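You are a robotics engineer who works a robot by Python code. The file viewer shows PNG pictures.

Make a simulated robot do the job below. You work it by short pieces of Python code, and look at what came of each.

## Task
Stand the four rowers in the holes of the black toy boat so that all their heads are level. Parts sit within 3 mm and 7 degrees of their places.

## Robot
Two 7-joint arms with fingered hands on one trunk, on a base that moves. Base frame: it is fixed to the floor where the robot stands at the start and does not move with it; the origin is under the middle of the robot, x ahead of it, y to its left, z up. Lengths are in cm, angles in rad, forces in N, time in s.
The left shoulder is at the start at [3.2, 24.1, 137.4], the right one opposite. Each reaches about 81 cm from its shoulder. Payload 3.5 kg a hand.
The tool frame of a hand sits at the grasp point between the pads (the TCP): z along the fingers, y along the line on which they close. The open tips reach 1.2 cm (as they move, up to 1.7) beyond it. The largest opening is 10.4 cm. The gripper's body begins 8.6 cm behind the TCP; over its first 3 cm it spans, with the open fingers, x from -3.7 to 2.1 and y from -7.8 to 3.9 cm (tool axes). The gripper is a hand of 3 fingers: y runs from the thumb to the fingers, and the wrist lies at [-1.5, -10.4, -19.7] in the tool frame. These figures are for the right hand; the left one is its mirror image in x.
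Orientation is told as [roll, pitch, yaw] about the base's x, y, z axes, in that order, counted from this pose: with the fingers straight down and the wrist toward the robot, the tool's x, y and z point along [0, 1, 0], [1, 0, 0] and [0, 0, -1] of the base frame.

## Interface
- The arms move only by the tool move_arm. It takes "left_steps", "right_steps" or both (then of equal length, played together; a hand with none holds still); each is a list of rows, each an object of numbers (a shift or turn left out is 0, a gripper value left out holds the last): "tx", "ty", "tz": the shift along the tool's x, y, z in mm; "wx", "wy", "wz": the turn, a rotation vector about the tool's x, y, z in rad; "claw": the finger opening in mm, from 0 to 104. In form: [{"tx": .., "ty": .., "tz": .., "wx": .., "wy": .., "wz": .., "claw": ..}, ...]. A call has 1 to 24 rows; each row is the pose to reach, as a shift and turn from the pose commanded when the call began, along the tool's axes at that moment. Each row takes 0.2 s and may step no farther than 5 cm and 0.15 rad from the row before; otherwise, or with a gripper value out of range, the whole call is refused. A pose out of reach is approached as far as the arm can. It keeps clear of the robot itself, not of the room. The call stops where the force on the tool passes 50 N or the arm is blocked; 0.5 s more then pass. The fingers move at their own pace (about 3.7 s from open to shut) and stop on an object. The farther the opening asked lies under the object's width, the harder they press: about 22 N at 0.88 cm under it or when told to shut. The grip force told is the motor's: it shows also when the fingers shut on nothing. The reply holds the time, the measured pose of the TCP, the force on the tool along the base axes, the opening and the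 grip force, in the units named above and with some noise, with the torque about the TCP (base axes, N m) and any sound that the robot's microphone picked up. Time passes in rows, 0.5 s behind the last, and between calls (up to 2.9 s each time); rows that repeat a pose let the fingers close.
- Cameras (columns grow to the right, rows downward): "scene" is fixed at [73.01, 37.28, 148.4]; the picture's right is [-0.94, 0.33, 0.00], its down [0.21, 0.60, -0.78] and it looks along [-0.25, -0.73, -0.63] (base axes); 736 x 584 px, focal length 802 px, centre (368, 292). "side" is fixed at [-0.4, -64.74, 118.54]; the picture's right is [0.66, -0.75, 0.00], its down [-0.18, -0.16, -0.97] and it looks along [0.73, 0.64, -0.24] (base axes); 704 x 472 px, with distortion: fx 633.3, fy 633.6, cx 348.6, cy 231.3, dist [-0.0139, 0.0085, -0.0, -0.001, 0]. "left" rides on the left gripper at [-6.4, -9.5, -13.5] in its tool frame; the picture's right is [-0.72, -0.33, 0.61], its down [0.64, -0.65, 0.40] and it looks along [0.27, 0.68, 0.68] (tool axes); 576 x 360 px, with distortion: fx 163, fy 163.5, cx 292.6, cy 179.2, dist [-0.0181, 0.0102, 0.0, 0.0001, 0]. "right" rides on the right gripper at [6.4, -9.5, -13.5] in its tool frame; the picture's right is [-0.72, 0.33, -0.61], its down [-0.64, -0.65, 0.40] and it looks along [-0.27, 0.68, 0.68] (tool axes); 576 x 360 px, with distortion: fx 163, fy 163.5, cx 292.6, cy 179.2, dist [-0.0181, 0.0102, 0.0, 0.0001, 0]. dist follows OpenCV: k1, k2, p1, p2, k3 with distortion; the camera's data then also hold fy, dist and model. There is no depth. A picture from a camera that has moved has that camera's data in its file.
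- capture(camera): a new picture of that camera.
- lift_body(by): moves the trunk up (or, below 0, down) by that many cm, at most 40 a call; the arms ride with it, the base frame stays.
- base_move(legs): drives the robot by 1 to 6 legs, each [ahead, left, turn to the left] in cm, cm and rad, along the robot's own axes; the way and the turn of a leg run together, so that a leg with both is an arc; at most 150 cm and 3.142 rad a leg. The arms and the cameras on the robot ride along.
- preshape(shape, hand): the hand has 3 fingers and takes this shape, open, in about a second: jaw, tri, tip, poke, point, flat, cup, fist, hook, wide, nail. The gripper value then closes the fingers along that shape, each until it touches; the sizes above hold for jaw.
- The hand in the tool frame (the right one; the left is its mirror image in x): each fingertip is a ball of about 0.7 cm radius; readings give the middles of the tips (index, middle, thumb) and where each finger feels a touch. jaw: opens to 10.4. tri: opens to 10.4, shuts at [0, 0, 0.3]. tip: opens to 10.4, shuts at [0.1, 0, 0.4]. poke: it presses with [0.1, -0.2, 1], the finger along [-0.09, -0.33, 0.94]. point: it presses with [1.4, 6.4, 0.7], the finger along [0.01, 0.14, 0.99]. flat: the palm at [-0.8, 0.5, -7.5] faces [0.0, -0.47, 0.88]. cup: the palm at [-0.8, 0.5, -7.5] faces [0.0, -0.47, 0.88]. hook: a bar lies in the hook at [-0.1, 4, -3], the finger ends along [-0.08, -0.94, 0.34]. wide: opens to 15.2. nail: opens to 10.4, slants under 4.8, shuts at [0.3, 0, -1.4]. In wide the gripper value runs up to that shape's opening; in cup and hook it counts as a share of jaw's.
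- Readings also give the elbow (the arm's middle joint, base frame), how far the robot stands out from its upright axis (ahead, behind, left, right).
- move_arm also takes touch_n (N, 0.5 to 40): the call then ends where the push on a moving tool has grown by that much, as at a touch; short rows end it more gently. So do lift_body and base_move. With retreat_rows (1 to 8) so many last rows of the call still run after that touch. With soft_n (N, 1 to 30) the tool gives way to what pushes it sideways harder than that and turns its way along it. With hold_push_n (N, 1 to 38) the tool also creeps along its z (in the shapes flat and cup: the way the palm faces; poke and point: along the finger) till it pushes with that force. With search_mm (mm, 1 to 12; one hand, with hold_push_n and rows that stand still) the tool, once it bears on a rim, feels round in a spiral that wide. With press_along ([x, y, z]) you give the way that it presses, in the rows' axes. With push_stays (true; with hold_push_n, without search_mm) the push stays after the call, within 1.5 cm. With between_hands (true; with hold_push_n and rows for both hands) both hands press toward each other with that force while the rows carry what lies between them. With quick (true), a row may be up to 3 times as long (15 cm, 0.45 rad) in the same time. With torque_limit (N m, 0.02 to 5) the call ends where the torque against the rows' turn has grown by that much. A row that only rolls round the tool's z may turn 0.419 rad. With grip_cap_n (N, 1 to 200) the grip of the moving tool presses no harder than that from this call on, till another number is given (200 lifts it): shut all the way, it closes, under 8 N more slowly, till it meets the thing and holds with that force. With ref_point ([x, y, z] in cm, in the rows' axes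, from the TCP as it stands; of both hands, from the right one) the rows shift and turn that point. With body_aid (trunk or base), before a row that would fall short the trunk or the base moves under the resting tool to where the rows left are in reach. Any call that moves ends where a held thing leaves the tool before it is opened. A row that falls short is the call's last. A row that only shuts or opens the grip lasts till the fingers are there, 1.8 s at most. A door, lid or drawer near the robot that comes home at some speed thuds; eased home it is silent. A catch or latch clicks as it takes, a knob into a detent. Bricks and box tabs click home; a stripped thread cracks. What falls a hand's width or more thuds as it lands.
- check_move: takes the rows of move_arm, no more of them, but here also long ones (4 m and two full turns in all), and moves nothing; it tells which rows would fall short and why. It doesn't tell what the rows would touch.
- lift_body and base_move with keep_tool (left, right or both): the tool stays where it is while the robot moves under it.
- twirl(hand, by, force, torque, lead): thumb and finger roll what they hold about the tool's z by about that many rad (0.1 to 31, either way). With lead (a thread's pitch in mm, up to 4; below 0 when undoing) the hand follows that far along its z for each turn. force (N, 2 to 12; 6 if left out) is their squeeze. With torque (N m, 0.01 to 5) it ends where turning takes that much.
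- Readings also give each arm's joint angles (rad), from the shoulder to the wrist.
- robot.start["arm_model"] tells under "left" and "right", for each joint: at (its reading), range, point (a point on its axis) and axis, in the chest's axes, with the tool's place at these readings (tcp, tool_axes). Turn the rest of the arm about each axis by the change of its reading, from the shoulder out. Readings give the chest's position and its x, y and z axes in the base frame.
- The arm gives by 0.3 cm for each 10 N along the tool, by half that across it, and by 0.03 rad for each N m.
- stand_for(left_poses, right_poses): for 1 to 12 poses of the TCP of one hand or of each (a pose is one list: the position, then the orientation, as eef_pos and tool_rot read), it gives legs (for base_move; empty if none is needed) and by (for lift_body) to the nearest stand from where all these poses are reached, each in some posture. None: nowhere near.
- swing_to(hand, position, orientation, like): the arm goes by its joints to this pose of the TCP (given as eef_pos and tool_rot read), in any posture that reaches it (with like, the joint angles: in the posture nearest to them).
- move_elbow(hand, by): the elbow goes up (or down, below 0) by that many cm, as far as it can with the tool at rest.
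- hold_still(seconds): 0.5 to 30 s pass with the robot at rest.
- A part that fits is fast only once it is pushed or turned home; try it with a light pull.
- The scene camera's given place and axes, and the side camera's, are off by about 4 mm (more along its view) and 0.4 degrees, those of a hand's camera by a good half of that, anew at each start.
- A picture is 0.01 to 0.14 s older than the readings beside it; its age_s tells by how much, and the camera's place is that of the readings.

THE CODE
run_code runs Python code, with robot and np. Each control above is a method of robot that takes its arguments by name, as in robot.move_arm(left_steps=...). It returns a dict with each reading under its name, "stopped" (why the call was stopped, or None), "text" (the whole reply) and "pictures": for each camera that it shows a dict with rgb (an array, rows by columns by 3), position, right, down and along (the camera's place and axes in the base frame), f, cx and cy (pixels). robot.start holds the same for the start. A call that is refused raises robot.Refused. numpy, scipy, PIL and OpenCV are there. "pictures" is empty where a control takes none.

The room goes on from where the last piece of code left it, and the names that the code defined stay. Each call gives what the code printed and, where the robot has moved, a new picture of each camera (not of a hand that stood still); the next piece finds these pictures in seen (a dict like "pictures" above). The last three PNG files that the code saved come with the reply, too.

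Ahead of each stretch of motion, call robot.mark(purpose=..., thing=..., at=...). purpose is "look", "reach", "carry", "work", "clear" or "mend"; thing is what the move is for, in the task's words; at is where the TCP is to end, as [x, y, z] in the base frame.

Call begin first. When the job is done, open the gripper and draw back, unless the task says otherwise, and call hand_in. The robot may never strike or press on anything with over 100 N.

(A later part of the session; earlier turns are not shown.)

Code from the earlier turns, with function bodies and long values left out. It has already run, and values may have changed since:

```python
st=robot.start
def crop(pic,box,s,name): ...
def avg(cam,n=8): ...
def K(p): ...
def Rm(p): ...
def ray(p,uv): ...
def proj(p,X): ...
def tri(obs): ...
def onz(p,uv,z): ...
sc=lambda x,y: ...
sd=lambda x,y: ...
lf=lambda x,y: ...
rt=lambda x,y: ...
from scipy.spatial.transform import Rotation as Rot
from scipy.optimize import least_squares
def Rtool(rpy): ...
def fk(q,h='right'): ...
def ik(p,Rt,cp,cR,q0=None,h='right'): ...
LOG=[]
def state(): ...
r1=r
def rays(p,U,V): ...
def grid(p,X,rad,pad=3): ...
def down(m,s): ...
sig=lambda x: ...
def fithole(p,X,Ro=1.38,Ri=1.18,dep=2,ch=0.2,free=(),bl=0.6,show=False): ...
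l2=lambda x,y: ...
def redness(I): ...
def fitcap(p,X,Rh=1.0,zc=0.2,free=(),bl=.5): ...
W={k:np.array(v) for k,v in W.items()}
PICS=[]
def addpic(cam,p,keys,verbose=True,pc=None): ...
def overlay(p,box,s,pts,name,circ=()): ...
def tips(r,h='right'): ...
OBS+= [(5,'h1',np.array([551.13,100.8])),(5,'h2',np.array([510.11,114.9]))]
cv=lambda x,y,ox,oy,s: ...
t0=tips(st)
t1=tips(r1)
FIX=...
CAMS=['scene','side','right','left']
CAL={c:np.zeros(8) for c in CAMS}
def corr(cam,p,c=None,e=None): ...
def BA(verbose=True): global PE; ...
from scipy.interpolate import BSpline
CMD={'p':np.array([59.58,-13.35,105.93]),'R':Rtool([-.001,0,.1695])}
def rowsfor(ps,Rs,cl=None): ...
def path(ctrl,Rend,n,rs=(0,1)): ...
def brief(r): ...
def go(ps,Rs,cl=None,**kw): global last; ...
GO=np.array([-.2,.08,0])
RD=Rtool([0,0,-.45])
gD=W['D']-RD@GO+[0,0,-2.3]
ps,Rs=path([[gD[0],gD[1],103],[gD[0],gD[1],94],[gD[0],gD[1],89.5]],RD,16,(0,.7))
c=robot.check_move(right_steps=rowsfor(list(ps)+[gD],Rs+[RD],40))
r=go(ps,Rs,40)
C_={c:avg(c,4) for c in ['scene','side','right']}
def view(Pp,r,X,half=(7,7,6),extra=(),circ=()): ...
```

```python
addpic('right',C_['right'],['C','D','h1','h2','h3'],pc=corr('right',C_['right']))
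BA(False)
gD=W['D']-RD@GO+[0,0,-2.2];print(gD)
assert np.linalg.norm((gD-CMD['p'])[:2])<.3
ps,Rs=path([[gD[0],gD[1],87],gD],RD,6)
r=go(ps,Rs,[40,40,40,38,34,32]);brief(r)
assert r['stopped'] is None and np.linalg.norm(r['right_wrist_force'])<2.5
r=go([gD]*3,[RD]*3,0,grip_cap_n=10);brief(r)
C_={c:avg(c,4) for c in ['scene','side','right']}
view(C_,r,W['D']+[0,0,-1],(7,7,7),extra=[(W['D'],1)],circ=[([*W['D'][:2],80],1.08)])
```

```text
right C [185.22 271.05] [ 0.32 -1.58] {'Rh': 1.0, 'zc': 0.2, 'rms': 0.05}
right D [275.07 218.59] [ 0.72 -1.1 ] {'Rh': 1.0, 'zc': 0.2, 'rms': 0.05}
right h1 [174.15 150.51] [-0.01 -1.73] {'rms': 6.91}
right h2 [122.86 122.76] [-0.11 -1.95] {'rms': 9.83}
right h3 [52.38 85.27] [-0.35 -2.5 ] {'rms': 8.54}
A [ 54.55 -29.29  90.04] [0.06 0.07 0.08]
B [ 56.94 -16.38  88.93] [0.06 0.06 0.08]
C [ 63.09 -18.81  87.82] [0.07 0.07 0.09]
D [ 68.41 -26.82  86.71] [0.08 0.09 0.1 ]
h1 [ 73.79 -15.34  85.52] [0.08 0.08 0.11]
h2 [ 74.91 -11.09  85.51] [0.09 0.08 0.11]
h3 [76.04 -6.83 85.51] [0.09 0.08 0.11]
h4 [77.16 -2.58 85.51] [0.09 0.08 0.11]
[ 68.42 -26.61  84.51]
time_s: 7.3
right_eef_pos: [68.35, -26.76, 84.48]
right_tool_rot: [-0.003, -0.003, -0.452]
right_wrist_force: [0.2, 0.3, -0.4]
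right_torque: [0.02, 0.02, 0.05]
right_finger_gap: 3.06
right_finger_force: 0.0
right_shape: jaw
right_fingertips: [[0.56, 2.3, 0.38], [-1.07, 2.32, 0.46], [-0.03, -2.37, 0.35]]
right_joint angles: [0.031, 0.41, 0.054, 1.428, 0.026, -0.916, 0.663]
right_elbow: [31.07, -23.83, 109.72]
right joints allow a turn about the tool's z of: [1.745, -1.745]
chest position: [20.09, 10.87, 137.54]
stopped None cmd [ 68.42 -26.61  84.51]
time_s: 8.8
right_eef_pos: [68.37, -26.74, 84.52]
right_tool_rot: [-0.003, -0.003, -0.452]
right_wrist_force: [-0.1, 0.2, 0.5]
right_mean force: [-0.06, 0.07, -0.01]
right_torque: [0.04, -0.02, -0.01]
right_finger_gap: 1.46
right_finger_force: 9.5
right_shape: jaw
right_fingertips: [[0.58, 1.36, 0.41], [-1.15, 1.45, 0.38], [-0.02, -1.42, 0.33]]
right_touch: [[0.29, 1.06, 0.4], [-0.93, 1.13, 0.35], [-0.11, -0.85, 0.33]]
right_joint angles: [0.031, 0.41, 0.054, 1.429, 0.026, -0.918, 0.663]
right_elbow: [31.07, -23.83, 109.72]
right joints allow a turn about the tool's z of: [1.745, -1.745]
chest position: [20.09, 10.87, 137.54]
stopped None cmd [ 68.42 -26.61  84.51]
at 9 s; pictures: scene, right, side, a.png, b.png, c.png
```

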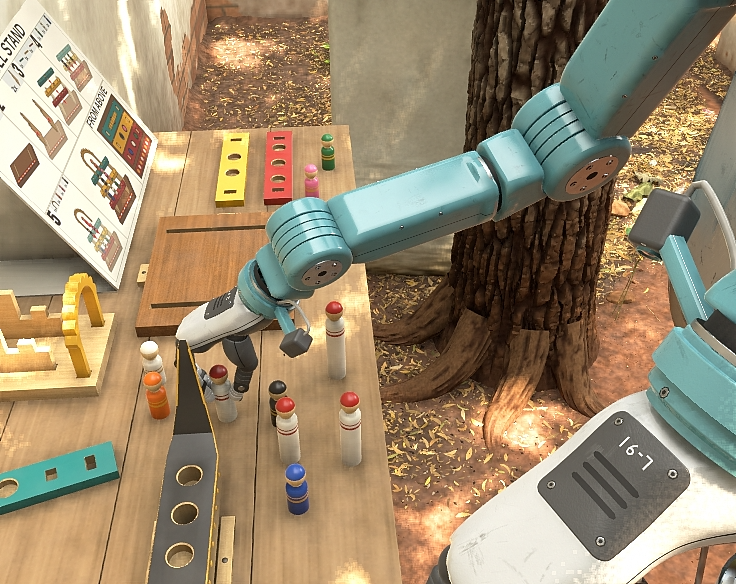

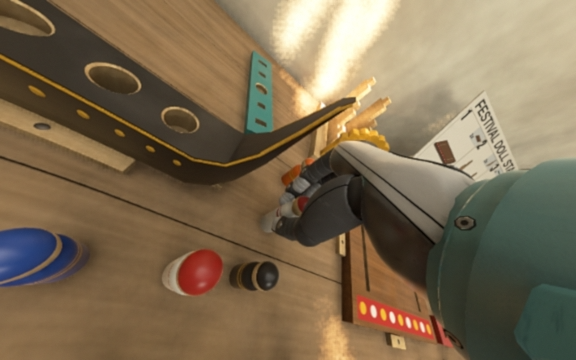

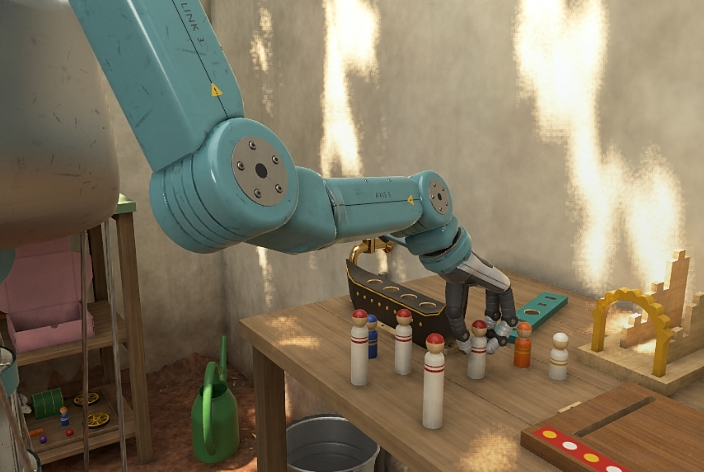

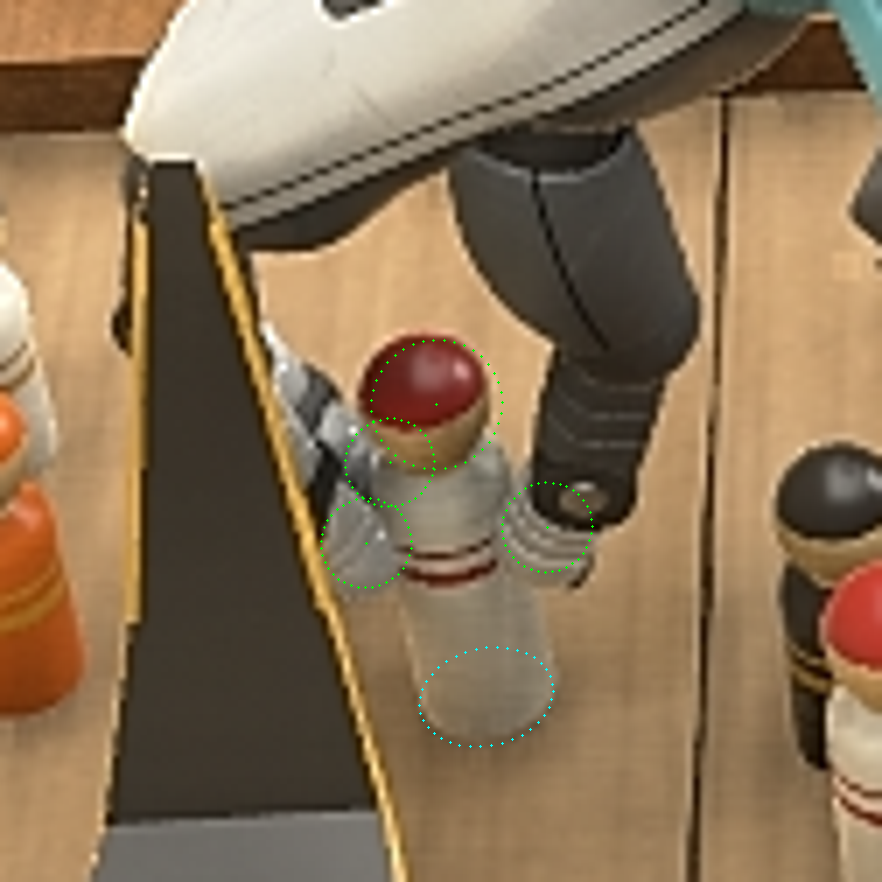

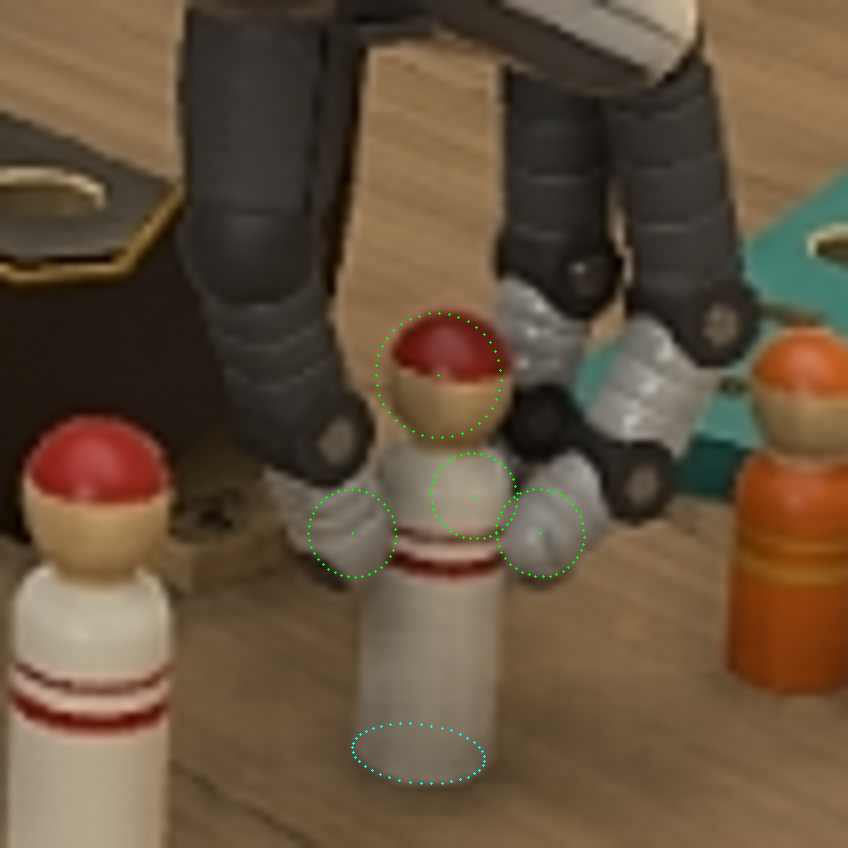

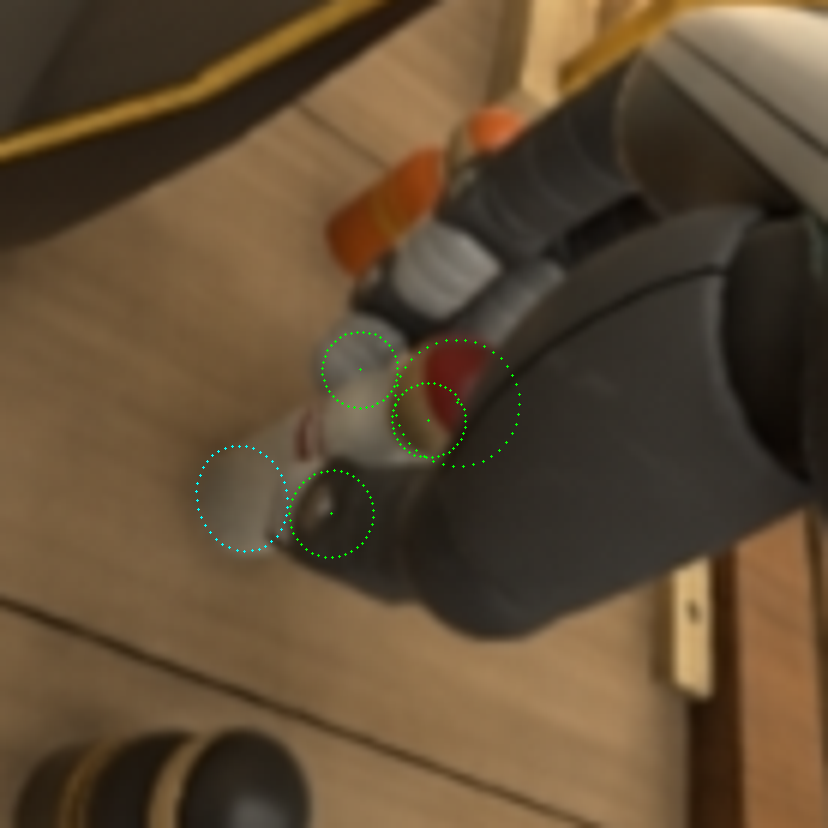

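```python
RP=Rtool([0,0,-.26])
foot=RD.T@(np.array([W['D'][0]+.05,W['D'][1]-.08,80.03])-gD);print(foot)
tg=W['h3']+[0,0,.7]-RP@foot
ps,Rs=path([[68.3,-26.65,91],[67.4,-26.6,98],[67.2,-19.5,98.3],[tg[0],tg[1],97],tg],RP,22,(.4,.9))
print(ps)
robot.mark(purpose='carry',thing='shortest rower',at=(tg-[0,0,1.9]).tolist())
r=go(ps,Rs);brief(r)
C_={c:avg(c,6) for c in ['scene','side','right','left']}
ft=CMD['p']+RP@foot
view(C_,r,W['h3']+[0,0,2],(5,5,9),circ=[(ft,1.08),(W['h3'],1.27)])
```

```text
[-0.25  0.16  4.48]
[[ 68.41 -26.61  85.05]
 [ 68.39 -26.62  85.93]
 [ 68.36 -26.62  87.13]
 [ 68.3  -26.63  88.61]
 [ 68.21 -26.63  90.33]
 [ 68.08 -26.63  92.26]
 [ 67.87 -26.63  94.35]
 [ 67.58 -26.19  96.51]
 [ 67.36 -24.41  97.93]
 [ 67.36 -22.02  98.18]
 [ 67.97 -19.65  98.14]
 [ 68.96 -17.4   98.02]
 [ 70.13 -15.29  97.86]
 [ 71.38 -13.31  97.68]
 [ 72.63 -11.47  97.39]
 [ 73.76  -9.8   96.79]
 [ 74.69  -8.41  95.83]
 [ 75.35  -7.44  94.58]
 [ 75.72  -6.89  93.27]
 [ 75.89  -6.64  92.11]
 [ 75.94  -6.56  91.23]
 [ 75.95  -6.55  90.69]]
time_s: 13.6
right_eef_pos: [75.96, -6.48, 90.72]
right_tool_rot: [-0.004, 0.004, -0.259]
right_wrist_force: [0.9, -0.8, -0.9]
right_torque: [-0.01, 0.02, 0.01]
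right_finger_gap: 1.45
right_finger_force: 9.9
right_shape: jaw
right_fingertips: [[0.58, 1.36, 0.41], [-1.15, 1.45, 0.38], [-0.02, -1.42, 0.33]]
right_touch: [[0.26, 1.04, 0.4], [-0.93, 1.09, 0.43], [-0.09, -0.91, 0.29]]
right_joint angles: [0.379, 0.199, -0.278, 1.384, -0.134, -1.169, 0.724]
right_elbow: [39.55, -14.98, 110.6]
right joints allow a turn about the tool's z of: [1.222, -1.745]
chest position: [20.09, 10.88, 137.57]
stopped None cmd [75.95 -6.55 90.69]
at 14 s; pictures: scene, right, side, a.png, b.png, c.png
```

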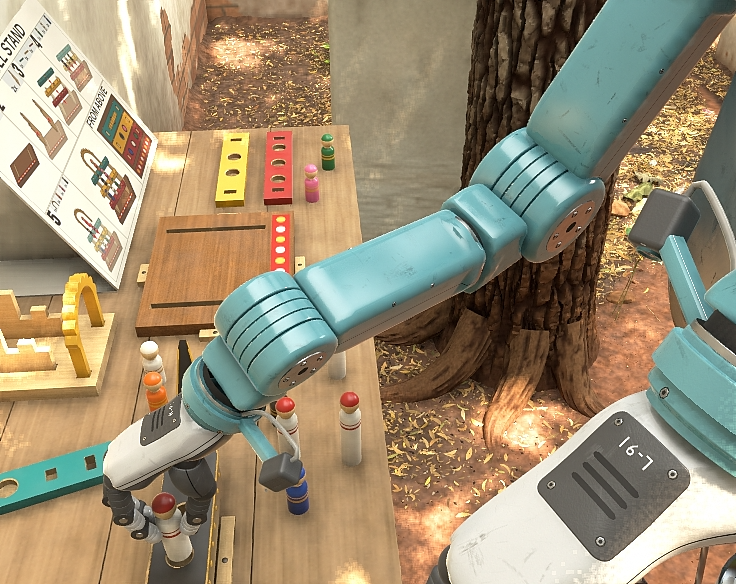

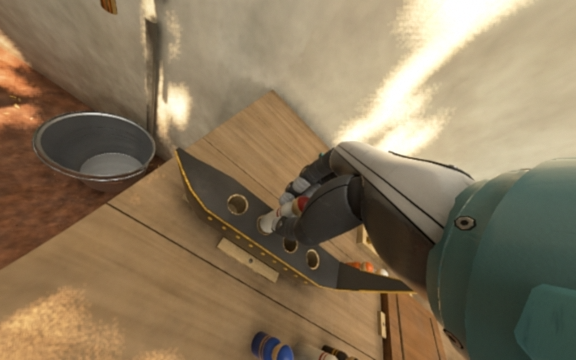

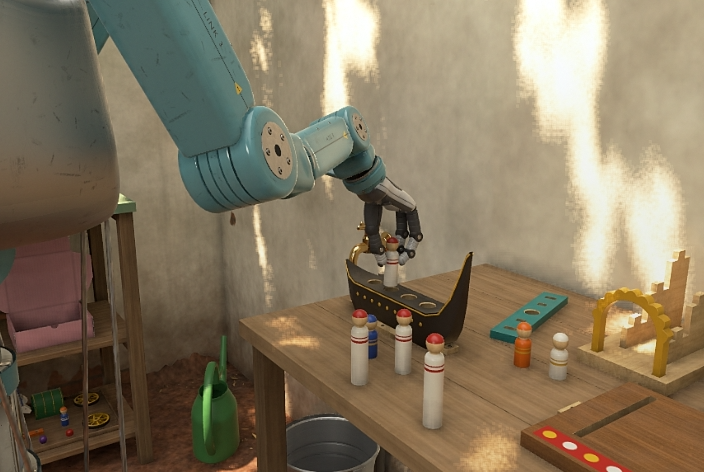

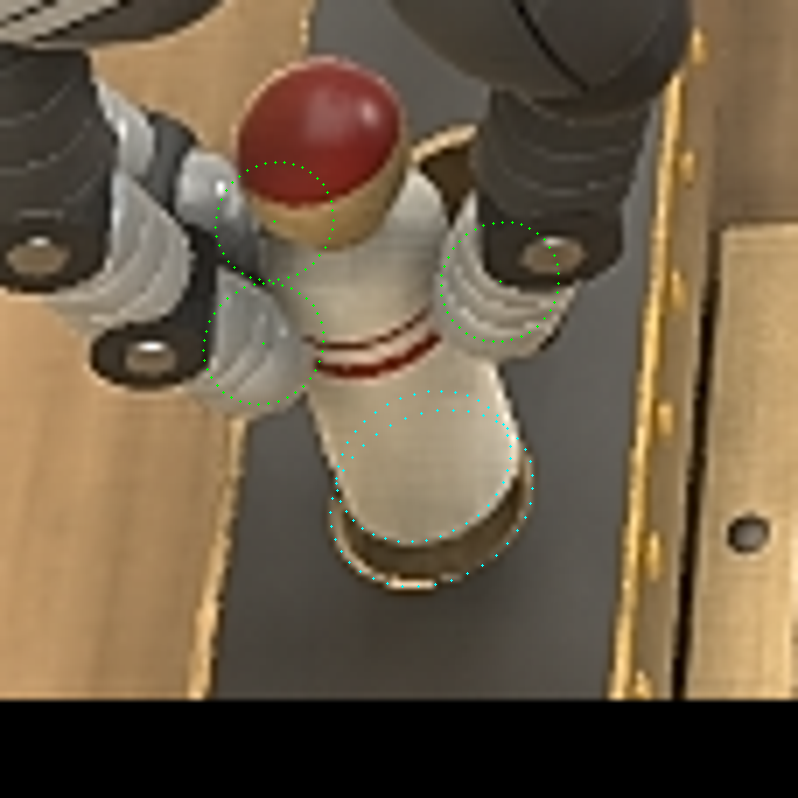

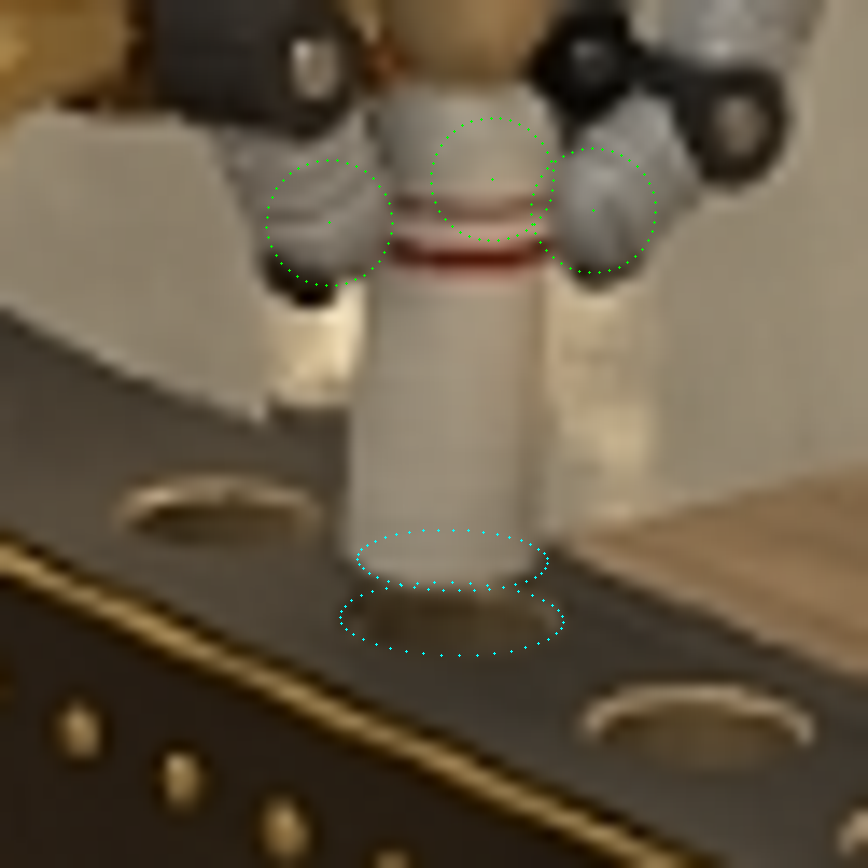

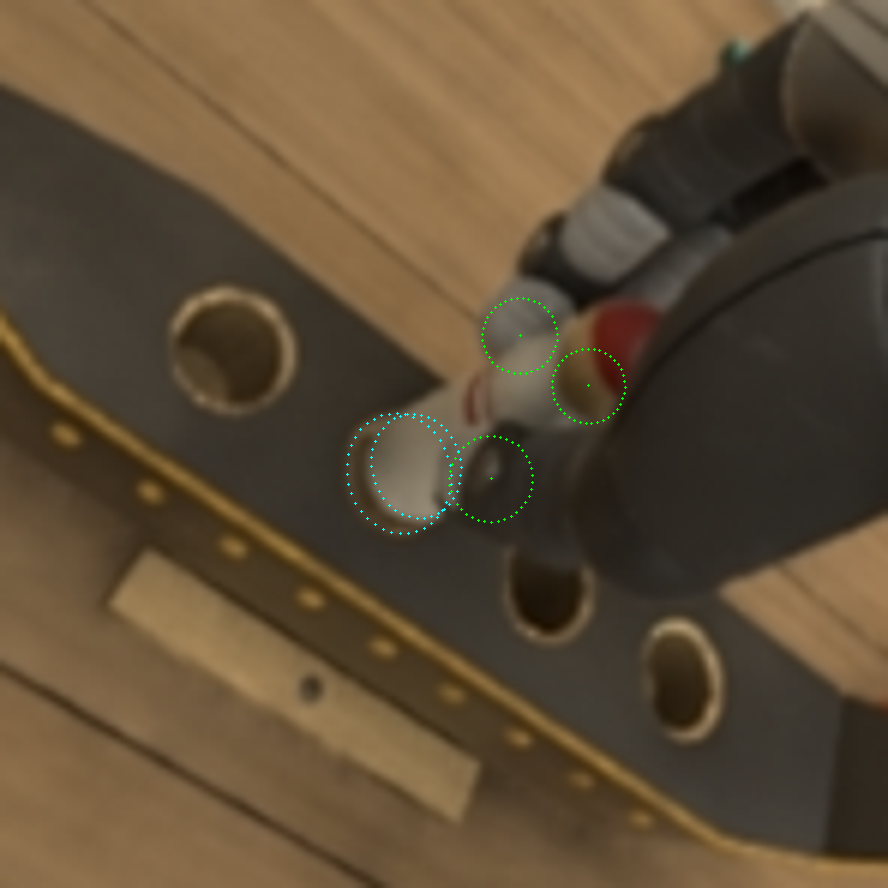

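```python
pc=corr('right',C_['right'])
q,u,col=fithole(pc,W['h4'],Ro=1.27,Ri=1.135,ch=.12,dep=3.2,free=('Ro','Ri','dep'),bl=.42);print(q,col)
addpic('right',C_['right'],['h1','h4'],pc=pc)
p=CMD['p']+[.03,-.07,0]
ps=[p-[0,0,d] for d in (.3,.6,.9,1.2,1.5,1.75,1.9,2.0)]
r=go(ps,[RP]*len(ps),touch_n=4);brief(r)
C_={c:avg(c,4) for c in ['scene','side','right']}
view(C_,r,W['h3']+[0,0,3],(5,5,9),extra=[(W['h3']+[0,0,5.5],1)],circ=[(W['h3'],1.27)])
```

```text
{'x': np.float64(77.14909696530036), 'y': np.float64(-2.564646286792138), 'Ro': np.float64(1.2859259755833552), 'Ri': np.float64(1.1232236617573212), 'dep': np.float64(3.40688005972512), 'ch': 0.12, 'bl': 0.42, 'rms': np.float64(8.71362178573415)} [[ 64.14  55.97  44.41]
 [144.9  121.89  89.16]
 [ 60.58  45.89  25.47]
 [ 79.07  63.22  41.02]]
right h1 [312.26 258.8 ] [0.06 0.09] {'rms': 10.61}
right h4 [237.53 203.81] [-0.2   0.02] {'rms': 8.88}
time_s: 16.2
right_eef_pos: [76.03, -6.71, 88.79]
right_tool_rot: [-0.004, 0.004, -0.259]
right_wrist_force: [-0.1, 0.6, 1.9]
right_torque: [0.02, -0.03, -0.01]
right_finger_gap: 1.46
right_finger_force: 10.0
right_shape: jaw
right_fingertips: [[0.62, 1.3, 0.4], [-1.15, 1.45, 0.38], [0.13, -1.52, 0.28]]
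right_touch: [[0.34, 0.86, 0.37], [-0.89, 1.06, 0.43], [-0.02, -1.07, 0.33]]
right_joint angles: [0.375, 0.194, -0.279, 1.319, -0.147, -1.105, 0.737]
right_elbow: [39.46, -15.28, 110.3]
right joints allow a turn about the tool's z of: [1.222, -1.745]
chest position: [20.07, 10.88, 137.56]
stopped in row 8 (right hand): the force on the tool changed by as much as was asked; the commanded pose now lies on the row's line, as far along as the tool got
stopped stopped in row 8 (right hand): the force on the tool changed by as much as was asked; the commanded pose now lies on the row's line, as far along as the tool got cmd [76.03 -6.71 88.79]
at 16 s; pictures: scene, right, side, a.png, b.png, c.png
```

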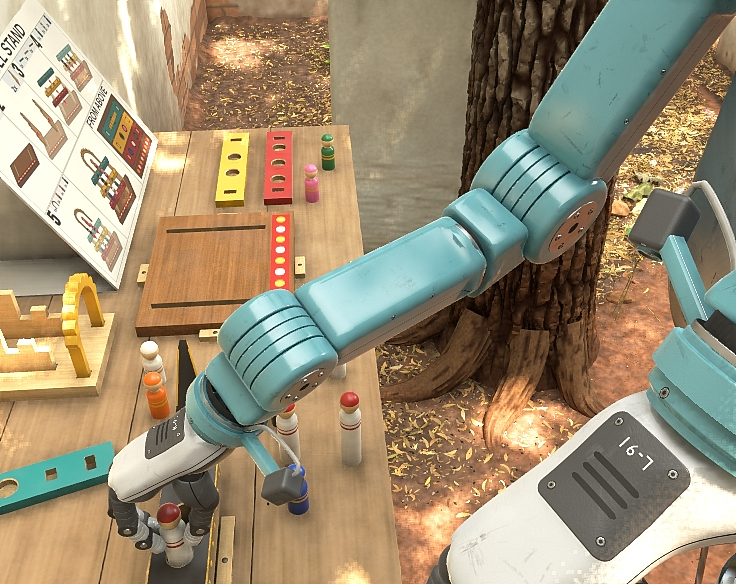

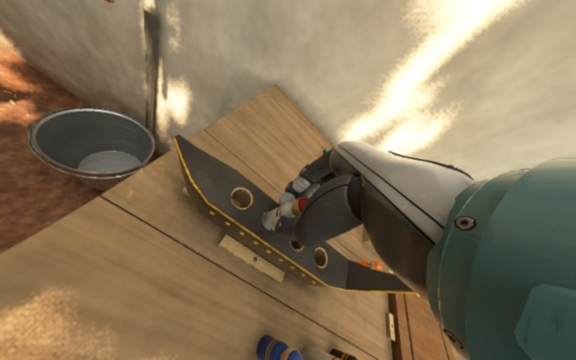

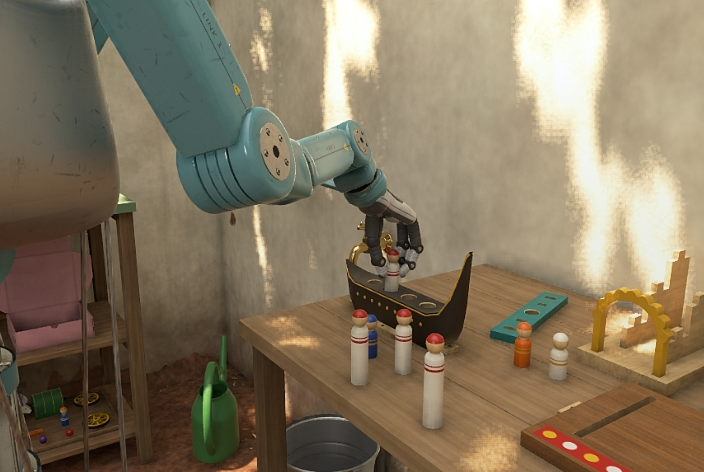

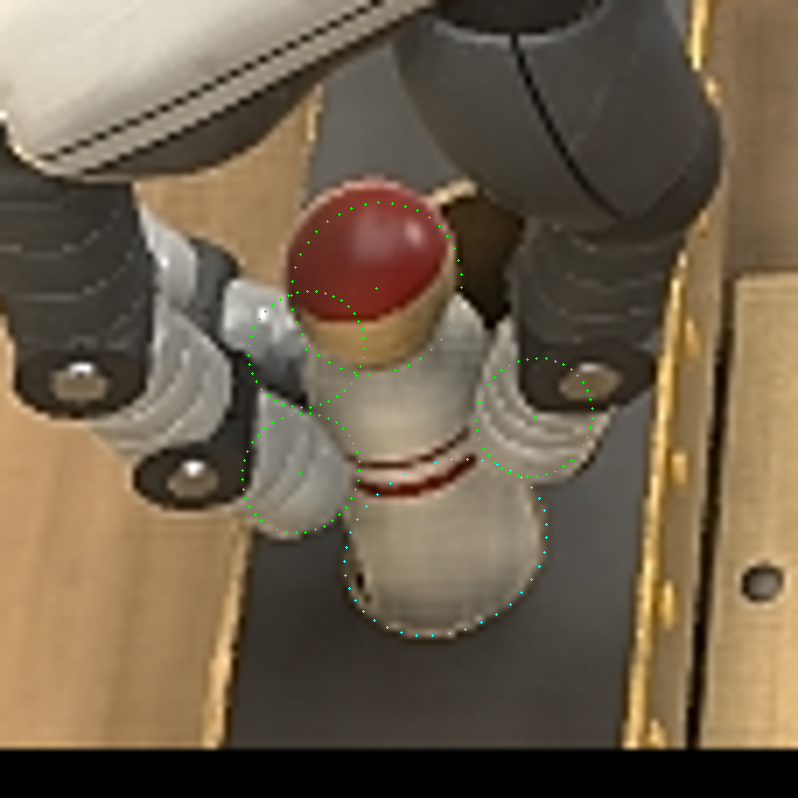

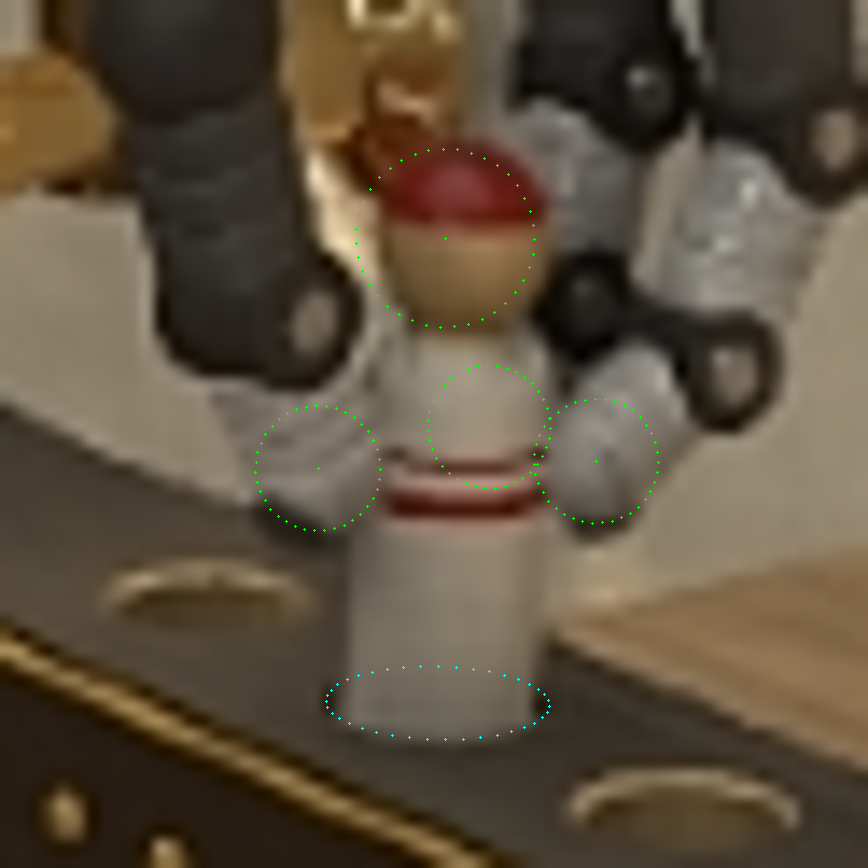

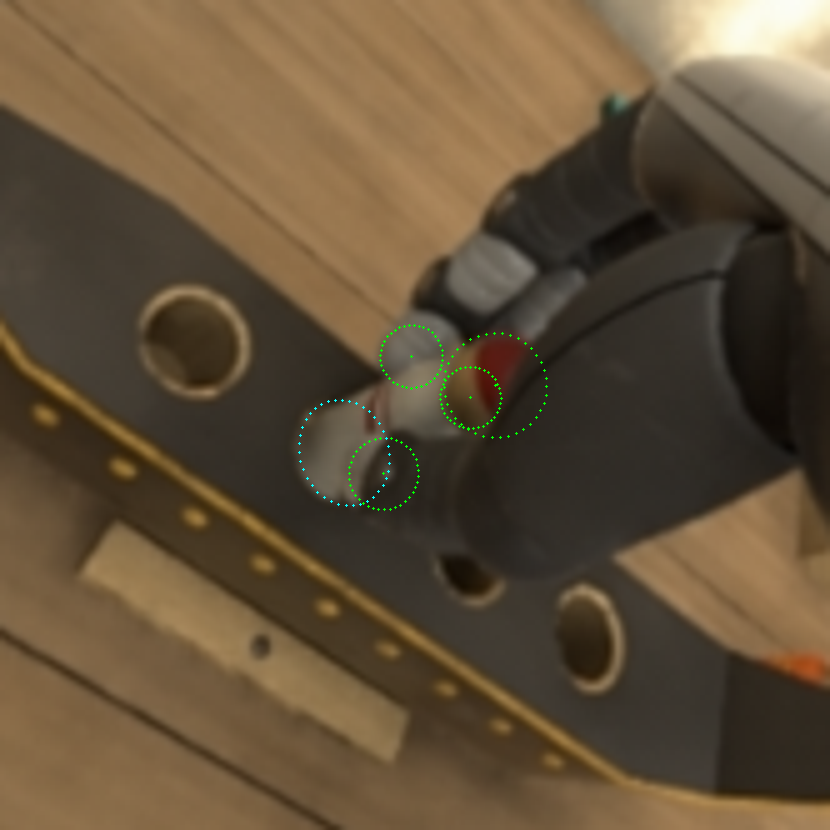

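```python
CMD['p']=np.array([p[0],p[1],88.8]);CMD['R']=RP
GO=np.array([-.22,.17,0])
def release(thing):
    robot.mark(purpose='clear',thing=thing,at=CMD['p'].tolist())
    r=go([CMD['p']],[CMD['R']],38);print('gap',r['right_finger_gap'],r.get('right_touch'),r['right_eef_pos'])
    assert r['right_finger_gap']>3.2
release('shortest rower')
RC=Rtool([0,0,.15]);gC=W['C']-RC@GO+[0,0,-2.2];p0=CMD['p'].copy()
ps,Rs=path([[p0[0],p0[1],92.5],[p0[0],p0[1],96.5],[gC[0],gC[1],96],[gC[0],gC[1],90],gC],RC,22,(.2,.7))
print(ps)
robot.mark(purpose='reach',thing='second shortest rower',at=gC.tolist())
r=go(ps,Rs,[38]*19+[35,32,32]);brief(r)
C_={c:avg(c,4) for c in ['scene','side','right']}
view(C_,r,W['C']+[0,0,-1],(8,8,8),extra=[(W['C'],1)],circ=[([*W['C'][:2],80],1.08)])
```

```text
gap 3.59 None [76.03, -6.73, 88.74]
[[ 75.98  -6.62  89.26]
 [ 75.98  -6.62  90.01]
 [ 75.98  -6.62  91.02]
 [ 75.98  -6.62  92.28]
 [ 75.98  -6.62  93.74]
 [ 75.69  -6.89  95.25]
 [ 74.48  -8.    95.9 ]
 [ 73.09  -9.27  96.16]
 [ 71.62 -10.62  96.27]
 [ 70.11 -12.    96.27]
 [ 68.58 -13.41  96.2 ]
 [ 67.05 -14.81  96.03]
 [ 65.55 -16.18  95.71]
 [ 64.16 -17.46  95.11]
 [ 63.08 -18.45  93.93]
 [ 62.89 -18.62  92.19]
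 [ 62.89 -18.62  90.56]
 [ 62.89 -18.62  89.1 ]
 [ 62.89 -18.62  87.84]
 [ 62.89 -18.62  86.83]
 [ 62.89 -18.62  86.08]
 [ 62.89 -18.62  85.62]]
time_s: 22.5
right_eef_pos: [62.99, -18.62, 85.61]
right_tool_rot: [0.0, -0.001, 0.148]
right_wrist_force: [0.6, 0.4, 0.0]
right_torque: [0.02, 0.0, 0.04]
right_finger_gap: 3.25
right_finger_force: 0.0
right_shape: jaw
right_fingertips: [[0.64, 2.29, 0.32], [-1.03, 2.27, 0.36], [-0.05, -2.46, 0.31]]
right_joint angles: [-0.171, 0.579, -0.099, 1.693, 0.4, -0.784, 0.241]
right_elbow: [26.82, -28.83, 112.23]
right joints allow a turn about the tool's z of: [1.222, -3.142]
chest position: [20.09, 10.87, 137.52]
stopped None cmd [ 62.89 -18.62  85.62]
at 22 s; pictures: scene, right, side, a.png, b.png, c.png
```

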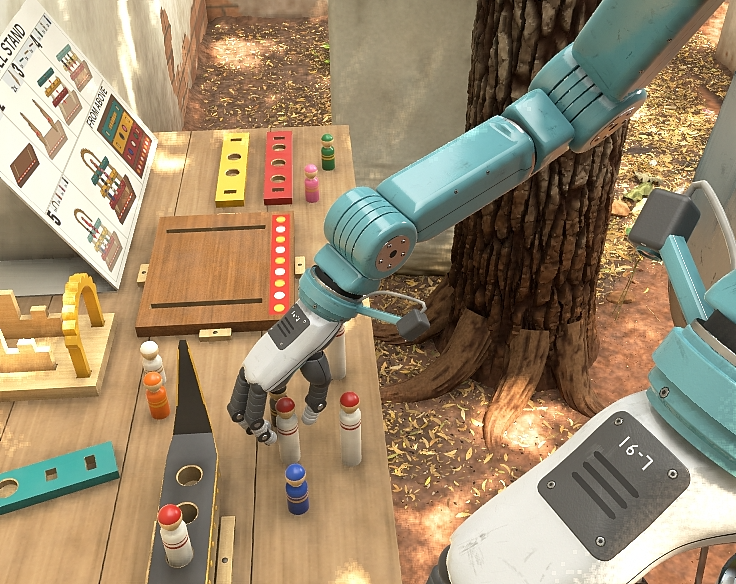

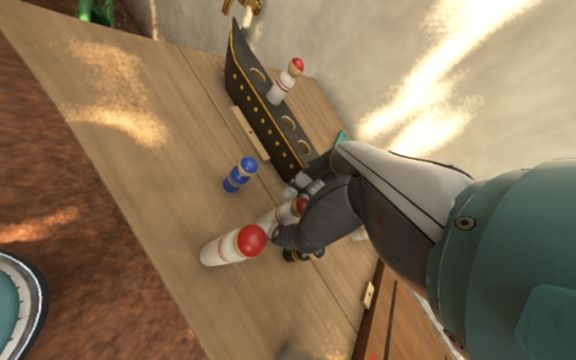

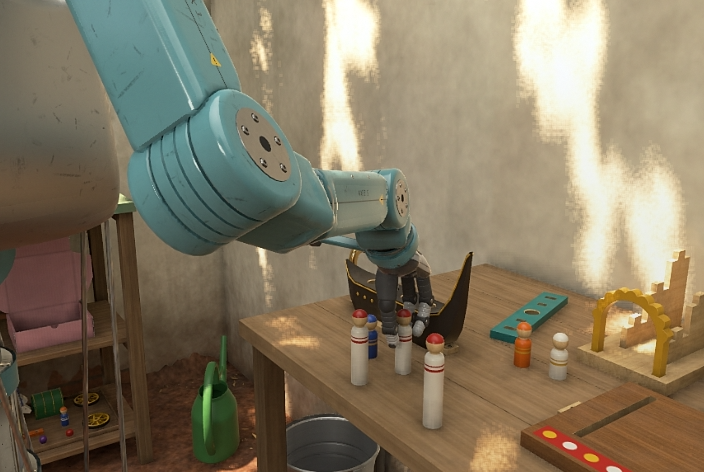

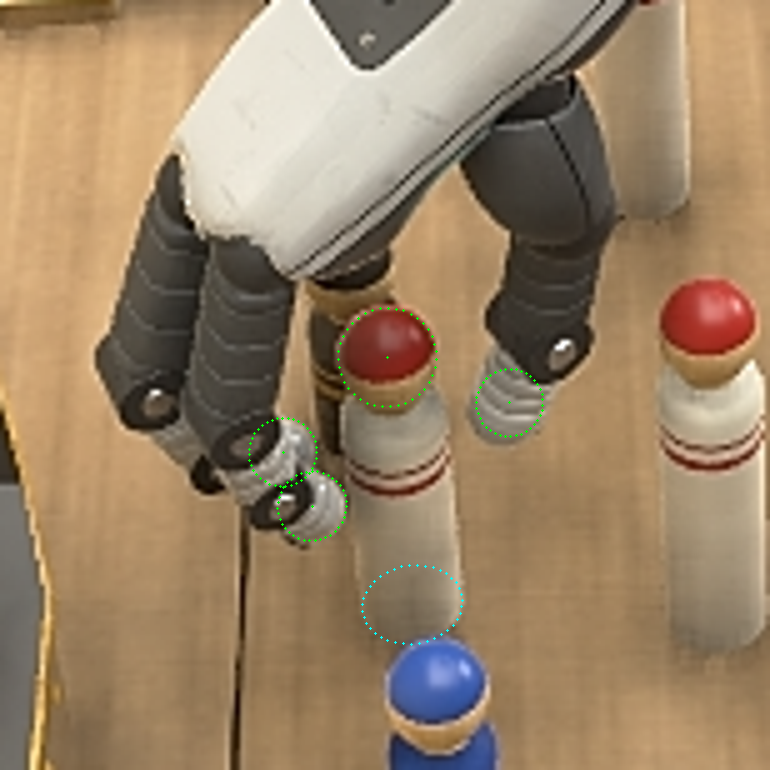

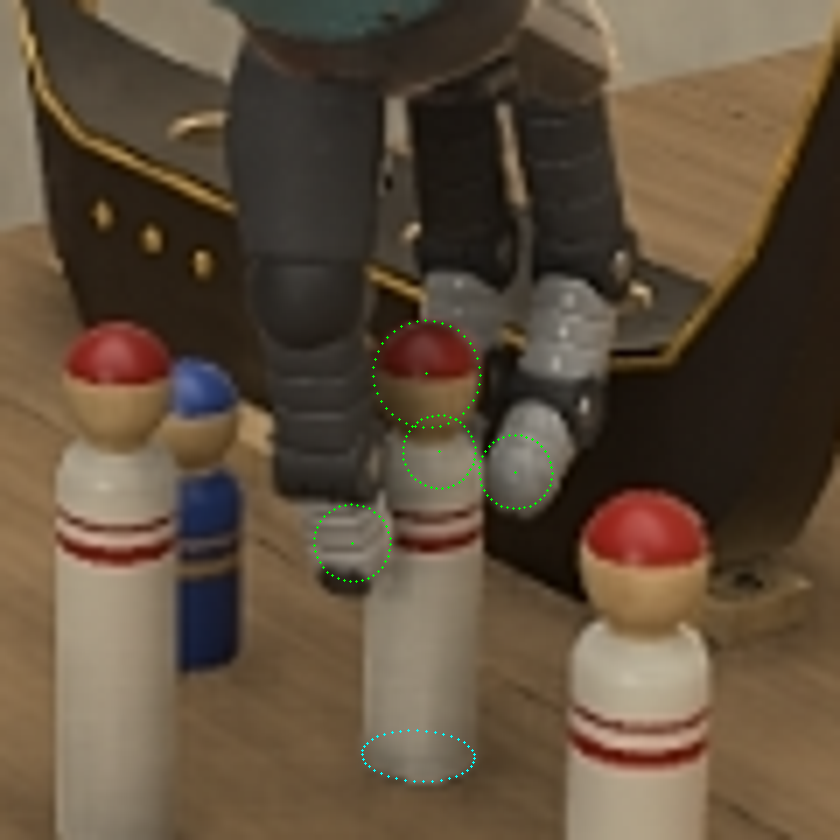

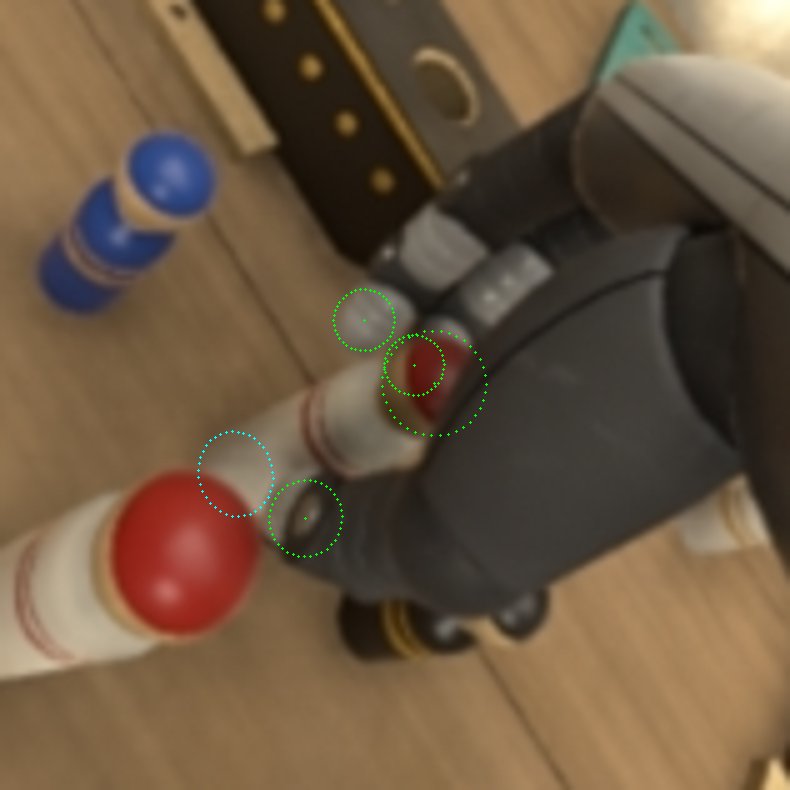

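```python
def grip():
    r=go([CMD['p']]*2,[CMD['R']]*2,0,grip_cap_n=10);print('gap',r['right_finger_gap'],r['right_finger_force'],r['right_fingertips'],r.get('right_touch'),r['right_eef_pos'])
    assert 1.2<r['right_finger_gap']<2.3 and r['right_finger_force']>6
grip()
foot=RC.T@(np.array([W['C'][0],W['C'][1],80.03])-gC);print(foot)
tg=W['h1']+[0,0,.7]-RP@foot
ps,Rs=path([[gC[0],gC[1],90],[gC[0],gC[1],95],[tg[0],tg[1],95.5],tg],RP,16,(.3,.9))
robot.mark(purpose='carry',thing='second shortest rower',at=(tg-[0,0,3.0]).tolist())
r=go(ps,Rs);brief(r)
def hover(h,Hh):
    global C_
    C_={c:avg(c,6) for c in ['scene','side','right']}
    ft=CMD['p']+CMD['R']@foot
    view(C_,last,W[h]+[0,0,Hh/2],(6,6.5,7),extra=[(ft+[0,0,Hh-1],1)],circ=[(ft,1.08),(W[h],1.27)])
hover('h1',8.8)
```

```text
gap 1.52 8.0 [[0.54, 1.37, 0.34], [-1.04, 1.38, 0.37], [-0.05, -1.56, 0.24]] [[0.28, 0.97, 0.36], [-0.86, 1.0, 0.37], [-0.06, -1.17, 0.28]] [62.99, -18.63, 85.62]
[-0.22  0.17  5.59]
time_s: 27.8
right_eef_pos: [73.63, -15.2, 91.9]
right_tool_rot: [-0.005, 0.0, -0.257]
right_wrist_force: [0.6, 0.4, -0.5]
right_torque: [0.0, 0.01, -0.01]
right_finger_gap: 1.46
right_finger_force: 10.1
right_shape: jaw
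right_fingertips: [[0.54, 1.37, 0.34], [-1.04, 1.38, 0.37], [-0.05, -1.56, 0.24]]
right_touch: [[0.29, 1.03, 0.34], [-0.8, 1.01, 0.37], [-0.09, -0.99, 0.33]]
right_joint angles: [0.237, 0.37, -0.152, 1.564, 0.033, -1.173, 0.616]
right_elbow: [36.31, -21.04, 110.21]
right joints allow a turn about the tool's z of: [1.745, -1.92]
chest position: [20.1, 10.87, 137.52]
stopped None cmd [ 73.68 -15.08  91.8 ]
at 28 s; pictures: scene, right, side, a.png, b.png, c.png
```

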